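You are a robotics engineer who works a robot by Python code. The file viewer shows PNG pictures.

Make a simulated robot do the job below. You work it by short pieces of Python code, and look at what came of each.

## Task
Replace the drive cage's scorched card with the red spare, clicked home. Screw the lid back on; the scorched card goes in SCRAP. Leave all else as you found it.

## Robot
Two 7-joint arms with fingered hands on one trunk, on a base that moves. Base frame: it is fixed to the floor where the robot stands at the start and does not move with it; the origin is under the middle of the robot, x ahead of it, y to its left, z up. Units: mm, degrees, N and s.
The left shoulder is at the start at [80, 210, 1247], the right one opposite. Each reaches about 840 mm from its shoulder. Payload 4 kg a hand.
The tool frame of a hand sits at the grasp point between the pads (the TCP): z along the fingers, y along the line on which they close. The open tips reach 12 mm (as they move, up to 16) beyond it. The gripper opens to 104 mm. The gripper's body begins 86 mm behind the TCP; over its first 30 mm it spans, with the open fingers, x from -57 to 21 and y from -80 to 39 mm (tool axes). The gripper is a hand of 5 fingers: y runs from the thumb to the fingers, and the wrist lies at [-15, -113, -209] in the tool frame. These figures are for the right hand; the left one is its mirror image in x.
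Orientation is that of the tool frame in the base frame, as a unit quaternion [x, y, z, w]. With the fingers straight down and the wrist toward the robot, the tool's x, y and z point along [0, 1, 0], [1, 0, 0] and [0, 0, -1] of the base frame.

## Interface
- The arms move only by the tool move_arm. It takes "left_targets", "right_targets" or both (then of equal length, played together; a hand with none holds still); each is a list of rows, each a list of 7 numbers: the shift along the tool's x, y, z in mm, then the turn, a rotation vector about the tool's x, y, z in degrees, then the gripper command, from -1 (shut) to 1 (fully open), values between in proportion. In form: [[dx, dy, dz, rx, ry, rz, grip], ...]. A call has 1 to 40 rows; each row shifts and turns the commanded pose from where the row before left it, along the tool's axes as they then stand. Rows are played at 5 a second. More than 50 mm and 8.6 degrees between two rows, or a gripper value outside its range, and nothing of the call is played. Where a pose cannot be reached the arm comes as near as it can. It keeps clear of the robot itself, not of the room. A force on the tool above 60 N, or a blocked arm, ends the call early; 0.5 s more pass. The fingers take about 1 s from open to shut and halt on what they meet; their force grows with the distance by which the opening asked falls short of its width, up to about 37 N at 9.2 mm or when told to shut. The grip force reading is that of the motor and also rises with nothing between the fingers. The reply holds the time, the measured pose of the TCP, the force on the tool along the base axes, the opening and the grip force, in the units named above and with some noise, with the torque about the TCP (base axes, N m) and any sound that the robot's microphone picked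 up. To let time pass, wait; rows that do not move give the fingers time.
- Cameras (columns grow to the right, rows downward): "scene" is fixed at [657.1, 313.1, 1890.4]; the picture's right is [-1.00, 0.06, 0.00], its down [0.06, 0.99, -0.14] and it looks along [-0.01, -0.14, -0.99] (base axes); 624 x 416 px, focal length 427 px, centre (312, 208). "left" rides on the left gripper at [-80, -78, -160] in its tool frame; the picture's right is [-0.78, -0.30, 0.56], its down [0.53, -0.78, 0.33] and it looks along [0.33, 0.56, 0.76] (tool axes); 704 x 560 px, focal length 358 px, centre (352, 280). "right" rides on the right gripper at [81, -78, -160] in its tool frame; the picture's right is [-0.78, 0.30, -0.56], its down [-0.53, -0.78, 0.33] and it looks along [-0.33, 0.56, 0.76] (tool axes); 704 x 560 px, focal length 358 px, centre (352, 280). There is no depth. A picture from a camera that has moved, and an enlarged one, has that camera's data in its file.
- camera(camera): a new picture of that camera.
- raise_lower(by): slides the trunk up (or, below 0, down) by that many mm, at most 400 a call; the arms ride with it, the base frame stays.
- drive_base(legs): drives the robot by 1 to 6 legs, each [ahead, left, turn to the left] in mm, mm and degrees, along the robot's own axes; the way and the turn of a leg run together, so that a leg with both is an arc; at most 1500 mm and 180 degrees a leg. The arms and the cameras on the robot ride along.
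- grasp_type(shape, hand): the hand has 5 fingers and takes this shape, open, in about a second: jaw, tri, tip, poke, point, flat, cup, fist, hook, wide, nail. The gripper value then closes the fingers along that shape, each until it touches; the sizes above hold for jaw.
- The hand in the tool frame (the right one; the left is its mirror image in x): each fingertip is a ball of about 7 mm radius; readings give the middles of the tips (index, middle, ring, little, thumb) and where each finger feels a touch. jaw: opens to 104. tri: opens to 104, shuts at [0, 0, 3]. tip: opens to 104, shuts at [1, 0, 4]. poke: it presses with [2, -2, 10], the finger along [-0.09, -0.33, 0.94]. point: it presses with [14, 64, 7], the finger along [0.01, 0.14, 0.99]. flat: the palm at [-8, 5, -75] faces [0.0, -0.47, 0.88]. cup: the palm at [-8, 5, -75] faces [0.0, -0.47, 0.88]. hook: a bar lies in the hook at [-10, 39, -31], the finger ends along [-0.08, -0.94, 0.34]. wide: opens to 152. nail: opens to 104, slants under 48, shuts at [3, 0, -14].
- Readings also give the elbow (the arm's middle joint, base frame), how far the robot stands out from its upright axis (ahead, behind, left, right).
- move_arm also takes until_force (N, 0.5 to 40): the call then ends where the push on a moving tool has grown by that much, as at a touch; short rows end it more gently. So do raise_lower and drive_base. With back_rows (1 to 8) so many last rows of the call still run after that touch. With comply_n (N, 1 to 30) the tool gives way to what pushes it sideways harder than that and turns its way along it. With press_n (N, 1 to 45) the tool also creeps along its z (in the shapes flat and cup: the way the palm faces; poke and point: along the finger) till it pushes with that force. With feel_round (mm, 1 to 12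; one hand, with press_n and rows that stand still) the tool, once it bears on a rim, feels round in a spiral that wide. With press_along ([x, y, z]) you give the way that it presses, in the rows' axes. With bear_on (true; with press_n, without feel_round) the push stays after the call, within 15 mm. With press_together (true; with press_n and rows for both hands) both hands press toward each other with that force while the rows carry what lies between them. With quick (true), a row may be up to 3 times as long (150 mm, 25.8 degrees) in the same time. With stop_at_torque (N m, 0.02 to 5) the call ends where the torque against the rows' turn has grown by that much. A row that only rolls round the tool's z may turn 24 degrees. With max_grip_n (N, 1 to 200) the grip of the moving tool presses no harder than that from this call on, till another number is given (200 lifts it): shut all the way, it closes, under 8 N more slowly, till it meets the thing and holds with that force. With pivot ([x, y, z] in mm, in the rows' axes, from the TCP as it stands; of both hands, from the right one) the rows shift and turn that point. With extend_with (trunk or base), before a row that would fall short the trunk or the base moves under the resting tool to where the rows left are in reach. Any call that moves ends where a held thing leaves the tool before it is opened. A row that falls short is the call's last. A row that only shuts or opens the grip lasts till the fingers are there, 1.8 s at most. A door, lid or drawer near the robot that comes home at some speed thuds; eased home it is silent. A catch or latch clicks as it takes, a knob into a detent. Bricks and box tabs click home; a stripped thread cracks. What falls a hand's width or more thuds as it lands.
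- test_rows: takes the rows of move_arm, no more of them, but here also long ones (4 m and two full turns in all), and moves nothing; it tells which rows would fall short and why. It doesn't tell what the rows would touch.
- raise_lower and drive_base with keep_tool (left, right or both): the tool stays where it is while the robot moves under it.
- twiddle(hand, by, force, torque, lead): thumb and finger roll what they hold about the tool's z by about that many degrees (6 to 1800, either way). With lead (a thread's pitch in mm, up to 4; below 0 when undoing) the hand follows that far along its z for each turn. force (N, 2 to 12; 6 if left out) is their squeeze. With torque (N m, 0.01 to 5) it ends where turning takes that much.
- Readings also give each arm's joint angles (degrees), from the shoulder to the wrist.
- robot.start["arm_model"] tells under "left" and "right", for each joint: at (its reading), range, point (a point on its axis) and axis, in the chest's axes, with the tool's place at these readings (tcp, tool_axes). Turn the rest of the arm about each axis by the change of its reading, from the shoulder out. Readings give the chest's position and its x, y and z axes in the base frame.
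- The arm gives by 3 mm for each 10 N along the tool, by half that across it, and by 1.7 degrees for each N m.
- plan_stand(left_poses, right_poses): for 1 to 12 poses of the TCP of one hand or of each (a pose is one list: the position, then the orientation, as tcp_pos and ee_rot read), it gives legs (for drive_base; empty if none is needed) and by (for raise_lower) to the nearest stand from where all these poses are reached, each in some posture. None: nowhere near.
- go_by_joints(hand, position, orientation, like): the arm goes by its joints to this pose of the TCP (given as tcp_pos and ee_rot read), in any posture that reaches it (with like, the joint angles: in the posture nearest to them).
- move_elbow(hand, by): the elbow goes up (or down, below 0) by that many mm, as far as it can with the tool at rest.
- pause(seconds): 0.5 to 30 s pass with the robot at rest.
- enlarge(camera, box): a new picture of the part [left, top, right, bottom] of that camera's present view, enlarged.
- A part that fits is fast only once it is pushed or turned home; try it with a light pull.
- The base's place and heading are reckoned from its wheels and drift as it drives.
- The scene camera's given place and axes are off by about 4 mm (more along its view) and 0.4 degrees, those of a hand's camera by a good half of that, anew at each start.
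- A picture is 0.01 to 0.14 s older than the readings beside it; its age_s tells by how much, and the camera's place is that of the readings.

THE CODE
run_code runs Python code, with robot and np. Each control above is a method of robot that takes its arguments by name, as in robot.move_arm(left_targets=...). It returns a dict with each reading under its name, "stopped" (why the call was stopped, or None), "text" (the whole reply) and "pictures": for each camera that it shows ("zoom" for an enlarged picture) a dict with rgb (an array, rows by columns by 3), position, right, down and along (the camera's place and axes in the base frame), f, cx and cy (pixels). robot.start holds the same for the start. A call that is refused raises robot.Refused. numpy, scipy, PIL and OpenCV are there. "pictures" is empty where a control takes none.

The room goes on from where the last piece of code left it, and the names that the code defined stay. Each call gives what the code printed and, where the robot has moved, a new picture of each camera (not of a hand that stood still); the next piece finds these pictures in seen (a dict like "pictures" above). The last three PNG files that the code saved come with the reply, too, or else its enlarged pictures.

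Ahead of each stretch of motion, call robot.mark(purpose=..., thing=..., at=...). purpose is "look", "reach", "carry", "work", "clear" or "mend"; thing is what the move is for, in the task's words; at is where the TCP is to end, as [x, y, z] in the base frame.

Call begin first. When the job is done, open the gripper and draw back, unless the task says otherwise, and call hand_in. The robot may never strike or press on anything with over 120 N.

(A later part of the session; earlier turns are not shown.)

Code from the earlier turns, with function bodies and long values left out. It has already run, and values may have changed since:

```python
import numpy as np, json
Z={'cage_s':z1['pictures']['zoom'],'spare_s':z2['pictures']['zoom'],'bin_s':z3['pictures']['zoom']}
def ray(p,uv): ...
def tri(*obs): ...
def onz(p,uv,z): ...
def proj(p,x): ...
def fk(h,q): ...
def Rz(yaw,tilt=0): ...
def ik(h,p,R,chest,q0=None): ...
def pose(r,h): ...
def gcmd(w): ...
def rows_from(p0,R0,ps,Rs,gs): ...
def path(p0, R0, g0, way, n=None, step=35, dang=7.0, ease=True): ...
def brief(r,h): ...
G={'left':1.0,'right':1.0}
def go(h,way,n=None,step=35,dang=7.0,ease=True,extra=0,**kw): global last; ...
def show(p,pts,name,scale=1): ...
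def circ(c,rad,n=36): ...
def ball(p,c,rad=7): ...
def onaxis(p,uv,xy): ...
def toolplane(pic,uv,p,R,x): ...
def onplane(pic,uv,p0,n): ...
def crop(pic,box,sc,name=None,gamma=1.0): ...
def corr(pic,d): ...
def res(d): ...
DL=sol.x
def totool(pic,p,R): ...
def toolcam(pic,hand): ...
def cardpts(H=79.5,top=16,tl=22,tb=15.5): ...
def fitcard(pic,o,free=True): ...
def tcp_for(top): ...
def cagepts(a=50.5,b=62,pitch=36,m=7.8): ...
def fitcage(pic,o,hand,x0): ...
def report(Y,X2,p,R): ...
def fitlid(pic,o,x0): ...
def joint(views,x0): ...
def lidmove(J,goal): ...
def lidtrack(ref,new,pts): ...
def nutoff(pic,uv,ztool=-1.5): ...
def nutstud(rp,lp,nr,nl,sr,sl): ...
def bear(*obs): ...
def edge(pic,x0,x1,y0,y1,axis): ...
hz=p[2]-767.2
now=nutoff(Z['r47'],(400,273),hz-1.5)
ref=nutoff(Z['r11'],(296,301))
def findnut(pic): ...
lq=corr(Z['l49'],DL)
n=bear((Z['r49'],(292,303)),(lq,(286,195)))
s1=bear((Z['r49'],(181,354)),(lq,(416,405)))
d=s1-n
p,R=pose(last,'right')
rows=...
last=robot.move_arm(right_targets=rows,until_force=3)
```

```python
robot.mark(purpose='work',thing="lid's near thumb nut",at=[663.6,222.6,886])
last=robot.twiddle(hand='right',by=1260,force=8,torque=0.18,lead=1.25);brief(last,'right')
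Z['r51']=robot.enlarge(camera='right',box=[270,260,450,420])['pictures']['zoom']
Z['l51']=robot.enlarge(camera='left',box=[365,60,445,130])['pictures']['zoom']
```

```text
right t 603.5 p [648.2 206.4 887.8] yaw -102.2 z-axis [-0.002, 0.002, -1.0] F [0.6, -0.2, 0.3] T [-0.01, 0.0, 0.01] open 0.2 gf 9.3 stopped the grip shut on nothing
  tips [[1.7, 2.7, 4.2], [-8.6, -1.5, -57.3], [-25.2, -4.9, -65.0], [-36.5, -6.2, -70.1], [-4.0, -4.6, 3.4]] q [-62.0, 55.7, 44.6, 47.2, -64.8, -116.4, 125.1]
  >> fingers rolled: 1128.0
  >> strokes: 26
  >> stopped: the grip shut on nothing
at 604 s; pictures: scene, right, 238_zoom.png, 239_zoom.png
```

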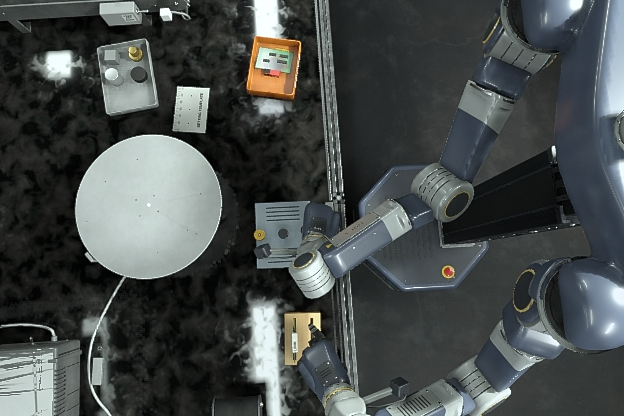

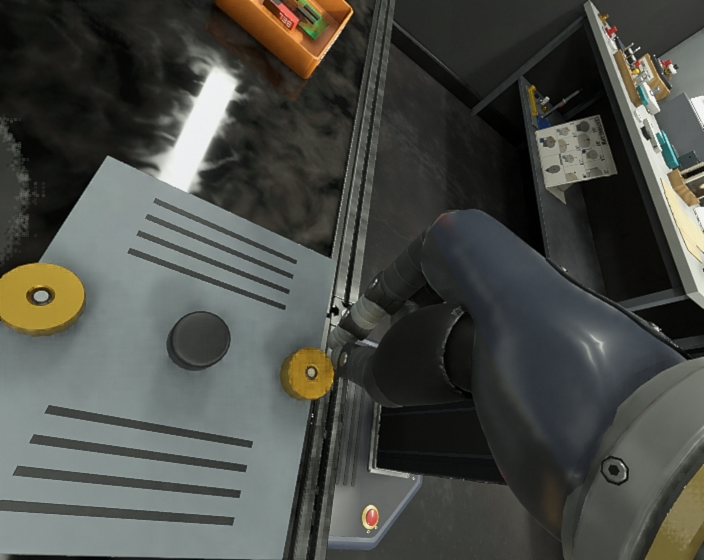

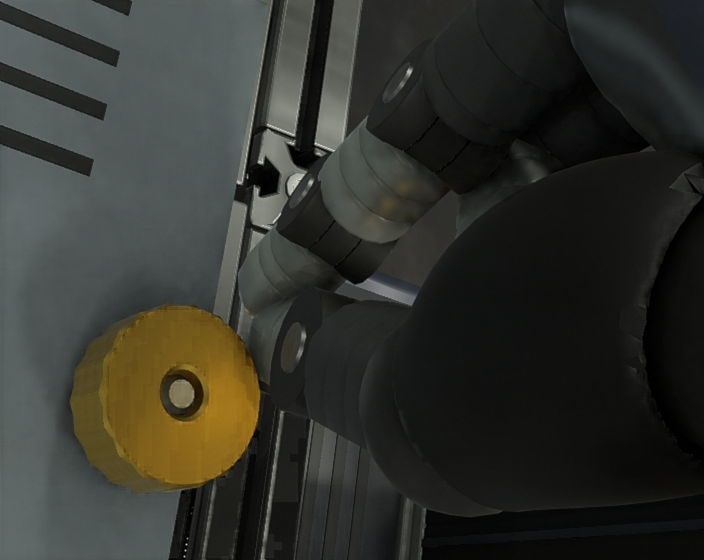

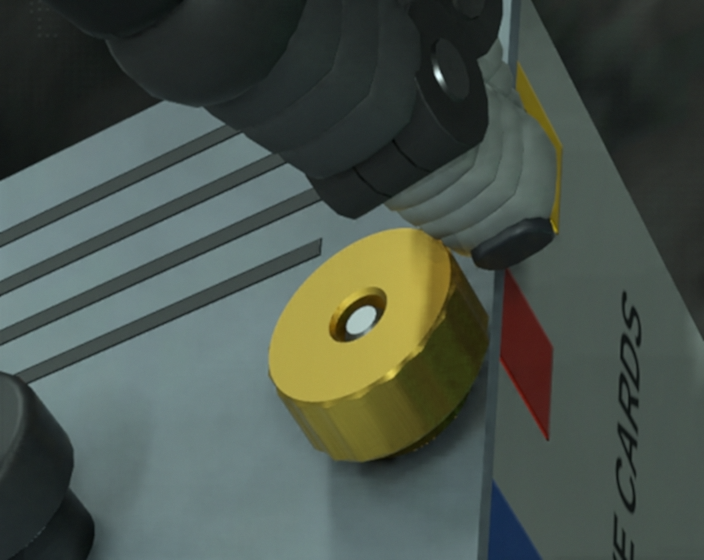

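```python
print('nut seen',onz(Z['r51'],(184,392),884.5))
robot.mark(purpose='mend',thing="lid's near thumb nut",at=[663.6,222.6,885.5])
p,R=pose(last,'right');G['right']=-1
rows=path(p,R,-1,[(p+np.array([-1,-1,20]),R,gcmd(8)),(np.array([658,217,914.]),Rz(-50),gcmd(38)),(np.array([663.5,222.6,904.]),Rz(10),gcmd(38))],dang=7.8)
print(len(rows),robot.test_rows(right_targets=rows)['text'])
last=robot.move_arm(right_targets=rows);G['right']=gcmd(38);brief(last,'right')
Z['r52']=robot.enlarge(camera='right',box=[240,290,380,420])['pictures']['zoom']
Z['l52']=robot.enlarge(camera='left',box=[365,60,445,130])['pictures']['zoom']
```

```text
nut seen [663.3 222.  884.5]
17 every row is in reach
right fingertips at the last pose, as now bent (base frame): [[665.0, 224.0, 900.0], [662.0, 212.0, 962.0], [663.0, 196.0, 970.0], [663.0, 184.0, 974.0], [658.0, 217.0, 901.0]]
right t 607.5 p [661.5 222.3 904. ] yaw 10.0 z-axis [-0.0, 0.006, -1.0] F [-0.3, -0.1, -0.1] T [0.02, -0.01, 0.05] open 39.4 gf 0.0 stopped None
  tips [[-0.3, 26.5, 3.5], [-8.9, -4.2, -47.1], [-25.1, -6.7, -56.2], [-36.8, -7.7, -62.2], [0.0, -27.5, 3.2]] q [-82.2, 30.1, 55.3, 96.0, -32.3, -75.3, 9.6]
  >> right joints allow a turn about the tool's z of: [150.0, -210.0]
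at 608 s; pictures: scene, right, 243_zoom.png, 244_zoom.png
```

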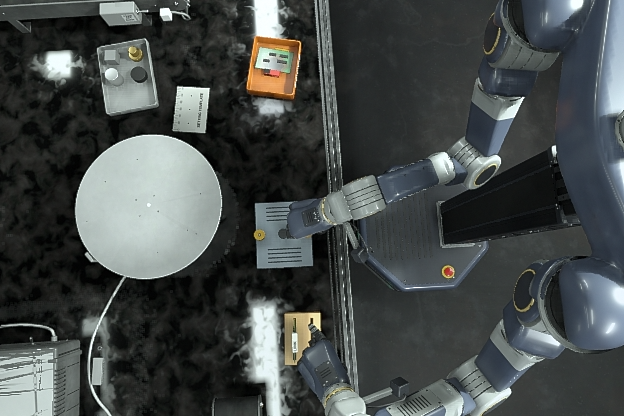

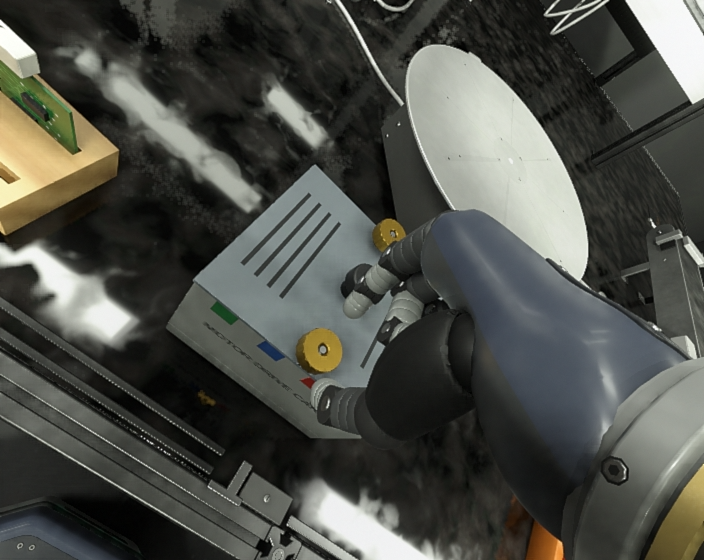

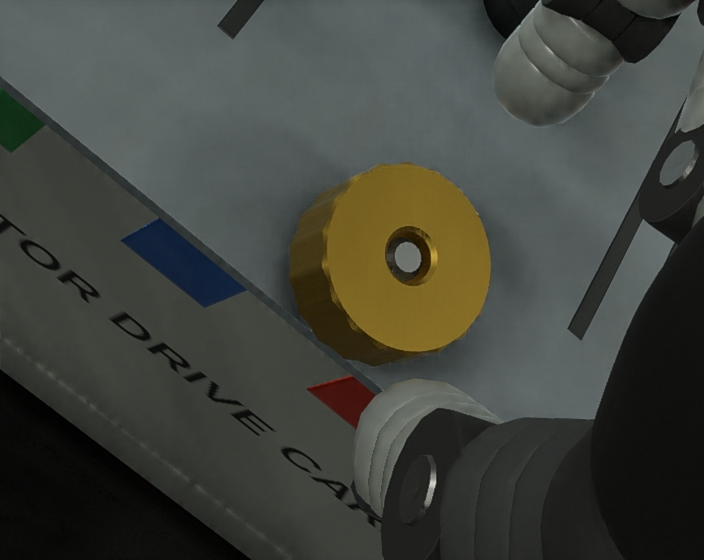

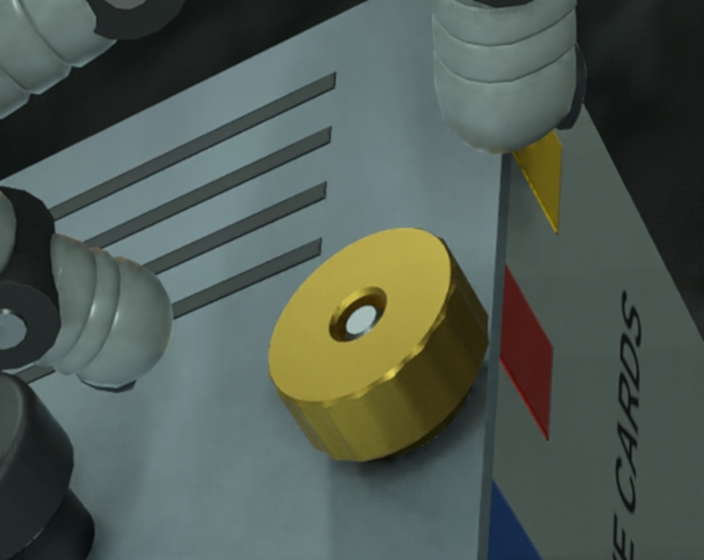

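```python
hz=19.0
now=nutoff(Z['r52'],(413,255),hz-1.5);ref=nutoff(Z['r11'],(296,301));d=now-ref;print(now,d)
assert np.linalg.norm(d[:2])<5
rows=[[d[0]*.6,d[1]*.6,hz*.4,0,0,0,gcmd(36)],[d[0]*.4,d[1]*.4,hz*.38,0,0,0,gcmd(34)],[0,0,hz*.22+0.5,0,0,0,gcmd(33)],[0,0,0,0,0,0,-1],[0,0,0,0,0,0,-1]]
last=robot.move_arm(right_targets=rows,max_grip_n=16);G['right']=-1;brief(last,'right')
Z['r53']=robot.enlarge(camera='right',box=[270,260,450,420])['pictures']['zoom']
robot.mark(purpose='work',thing="lid's near thumb nut",at=[663.6,222.6,885])
last=robot.move_arm(right_targets=[[0,0,0,0,0,2.5,-1]]*20,stop_at_torque=0.15);brief(last,'right')
Z['r54']=robot.enlarge(camera='right',box=[270,260,450,420])['pictures']['zoom']
Z['l54']=robot.enlarge(camera='left',box=[365,60,445,130])['pictures']['zoom']
```

```text
[ 4.   0.2 17.5] [ 1.9  1.1 19. ]
right t 611.7 p [662.7 225.  884.1] yaw 10.1 z-axis [-0.0, 0.006, -1.0] F [-1.8, 2.2, 0.5] T [0.02, -0.01, 0.0] open 22.9 gf 16.1 stopped None
  tips [[1.5, 16.5, 2.7], [-7.7, -4.3, -54.1], [-25.6, -7.6, -62.1], [-35.8, -7.5, -67.0], [0.7, -18.7, 3.0]] q [-82.7, 28.4, 55.6, 93.6, -31.5, -72.4, 11.8]
  >> right_touch: [[0.5, 11.9, 2.2], -, -, -, [0.2, -13.2, 3.4]]
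  >> right joints allow a turn about the tool's z of: [150.0, -200.0]
right t 615.2 p [664.4 223.1 885.1] yaw -13.8 z-axis [0.002, 0.001, -1.0] F [-0.8, -1.2, -0.2] T [-0.01, -0.02, 0.16] open 21.4 gf 15.8 stopped stopped in row 11 (right hand): the torque grew by the amount asked; the commanded pose is now the measured one
  tips [[2.2, 14.2, 2.8], [-7.7, -1.8, -58.6], [-25.4, -4.3, -65.7], [-37.1, -5.8, -70.3], [-1.7, -17.1, 3.0]] q [-85.4, 34.8, 56.2, 86.9, -52.5, -76.5, 38.9]
  >> right_touch: [[1.1, 12.0, 3.0], -, -, -, [-0.8, -14.0, 2.6]]
  >> right joints allow a turn about the tool's z of: [130.0, -230.0]
  >> stopped in row 11 (right hand): the torque grew by the amount asked; the commanded pose is now the measured one
at 615 s; pictures: scene, right, 247_zoom.png, 249_zoom.png, 250_zoom.png
```

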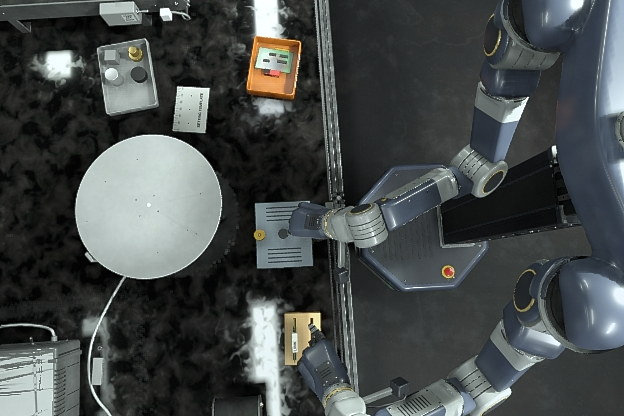

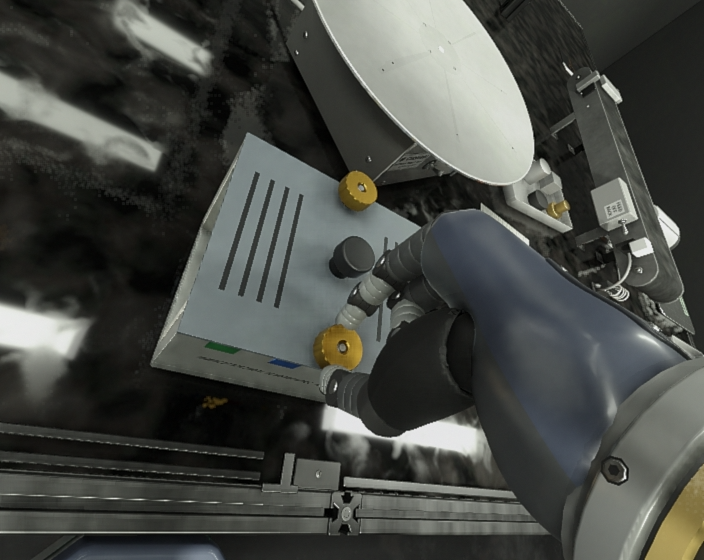

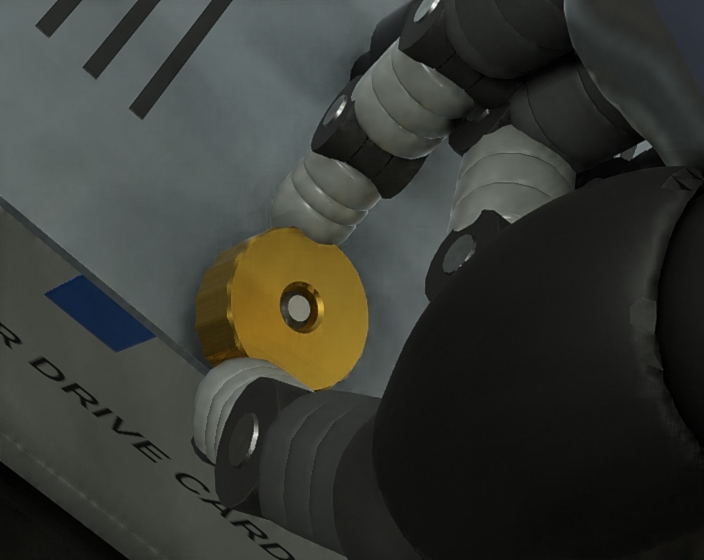

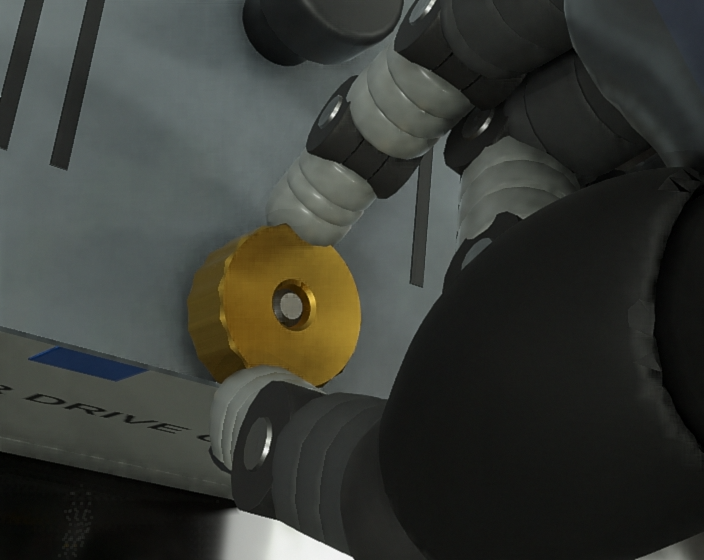

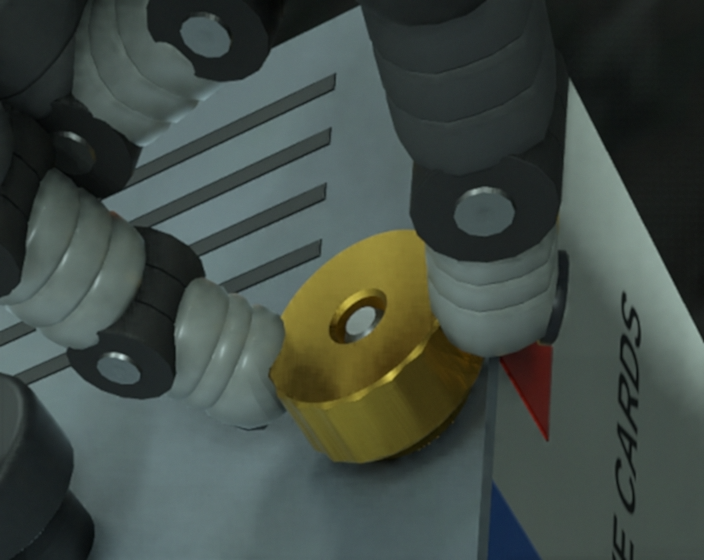

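```python
robot.mark(purpose='clear',thing="lid's near thumb nut",at=[590,10,985])
last=robot.move_arm(right_targets=[[0,0,0,0,0,0,gcmd(40)]]);G['right']=gcmd(40)
p,R=pose(last,'right')
r=go('right',[(p+[0,0,35],R,gcmd(48)),(np.array([635,140,970.]),Rz(0),gcmd(80)),(np.array([590,10,985.]),Rz(12),1.0)],step=30)
Z['s55']=robot.enlarge(camera='scene',box=[232,185,336,285])['pictures']['zoom']
Z['l55']=robot.enlarge(camera='left',box=[290,30,490,250])['pictures']['zoom']
Z['b55']=robot.enlarge(camera='scene',box=[222,20,326,120])['pictures']['zoom']
```

```text
right t 619.2 p [585.8  10.6 988. ] yaw 11.9 z-axis [0.006, -0.005, -1.0] F [0.8, 0.6, 1.4] T [-0.04, 0.02, 0.02] open 100.0 gf 0.1 stopped None
  tips [[0.8, 55.3, 3.0], [-7.8, -4.6, -48.4], [-24.9, -6.7, -55.0], [-36.2, -8.9, -61.6], [-0.6, -60.1, 0.7]] q [-71.7, 19.5, 73.6, 134.8, -7.5, -103.8, -23.6]
  >> right joints allow a turn about the tool's z of: [230.0, -20.0]
at 619 s; pictures: scene, right, 254_zoom.png, 255_zoom.png, 256_zoom.png
```

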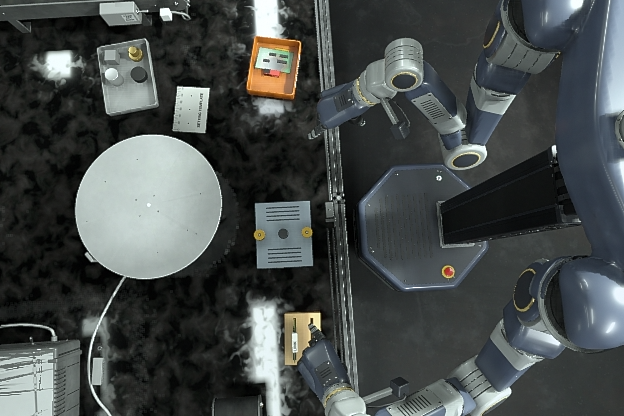

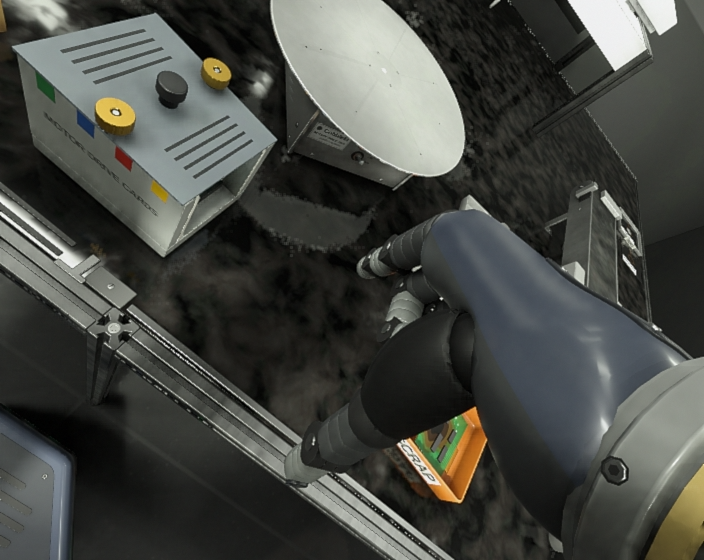

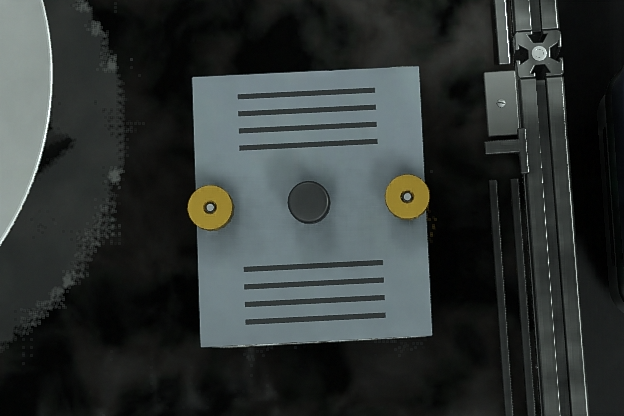

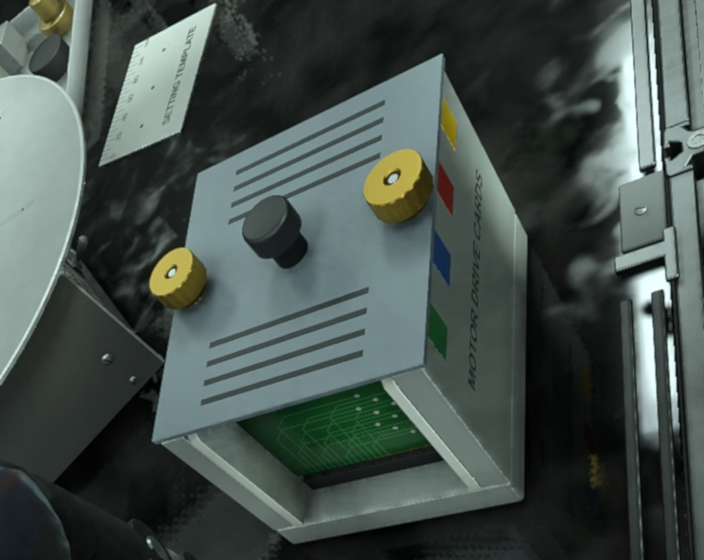

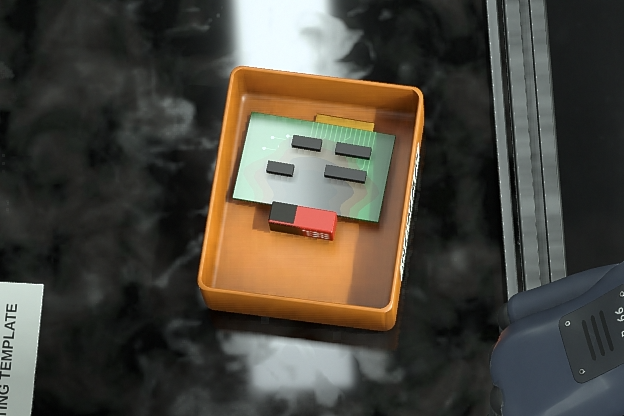

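Request:
hand_in()

```text
Handed in.
```

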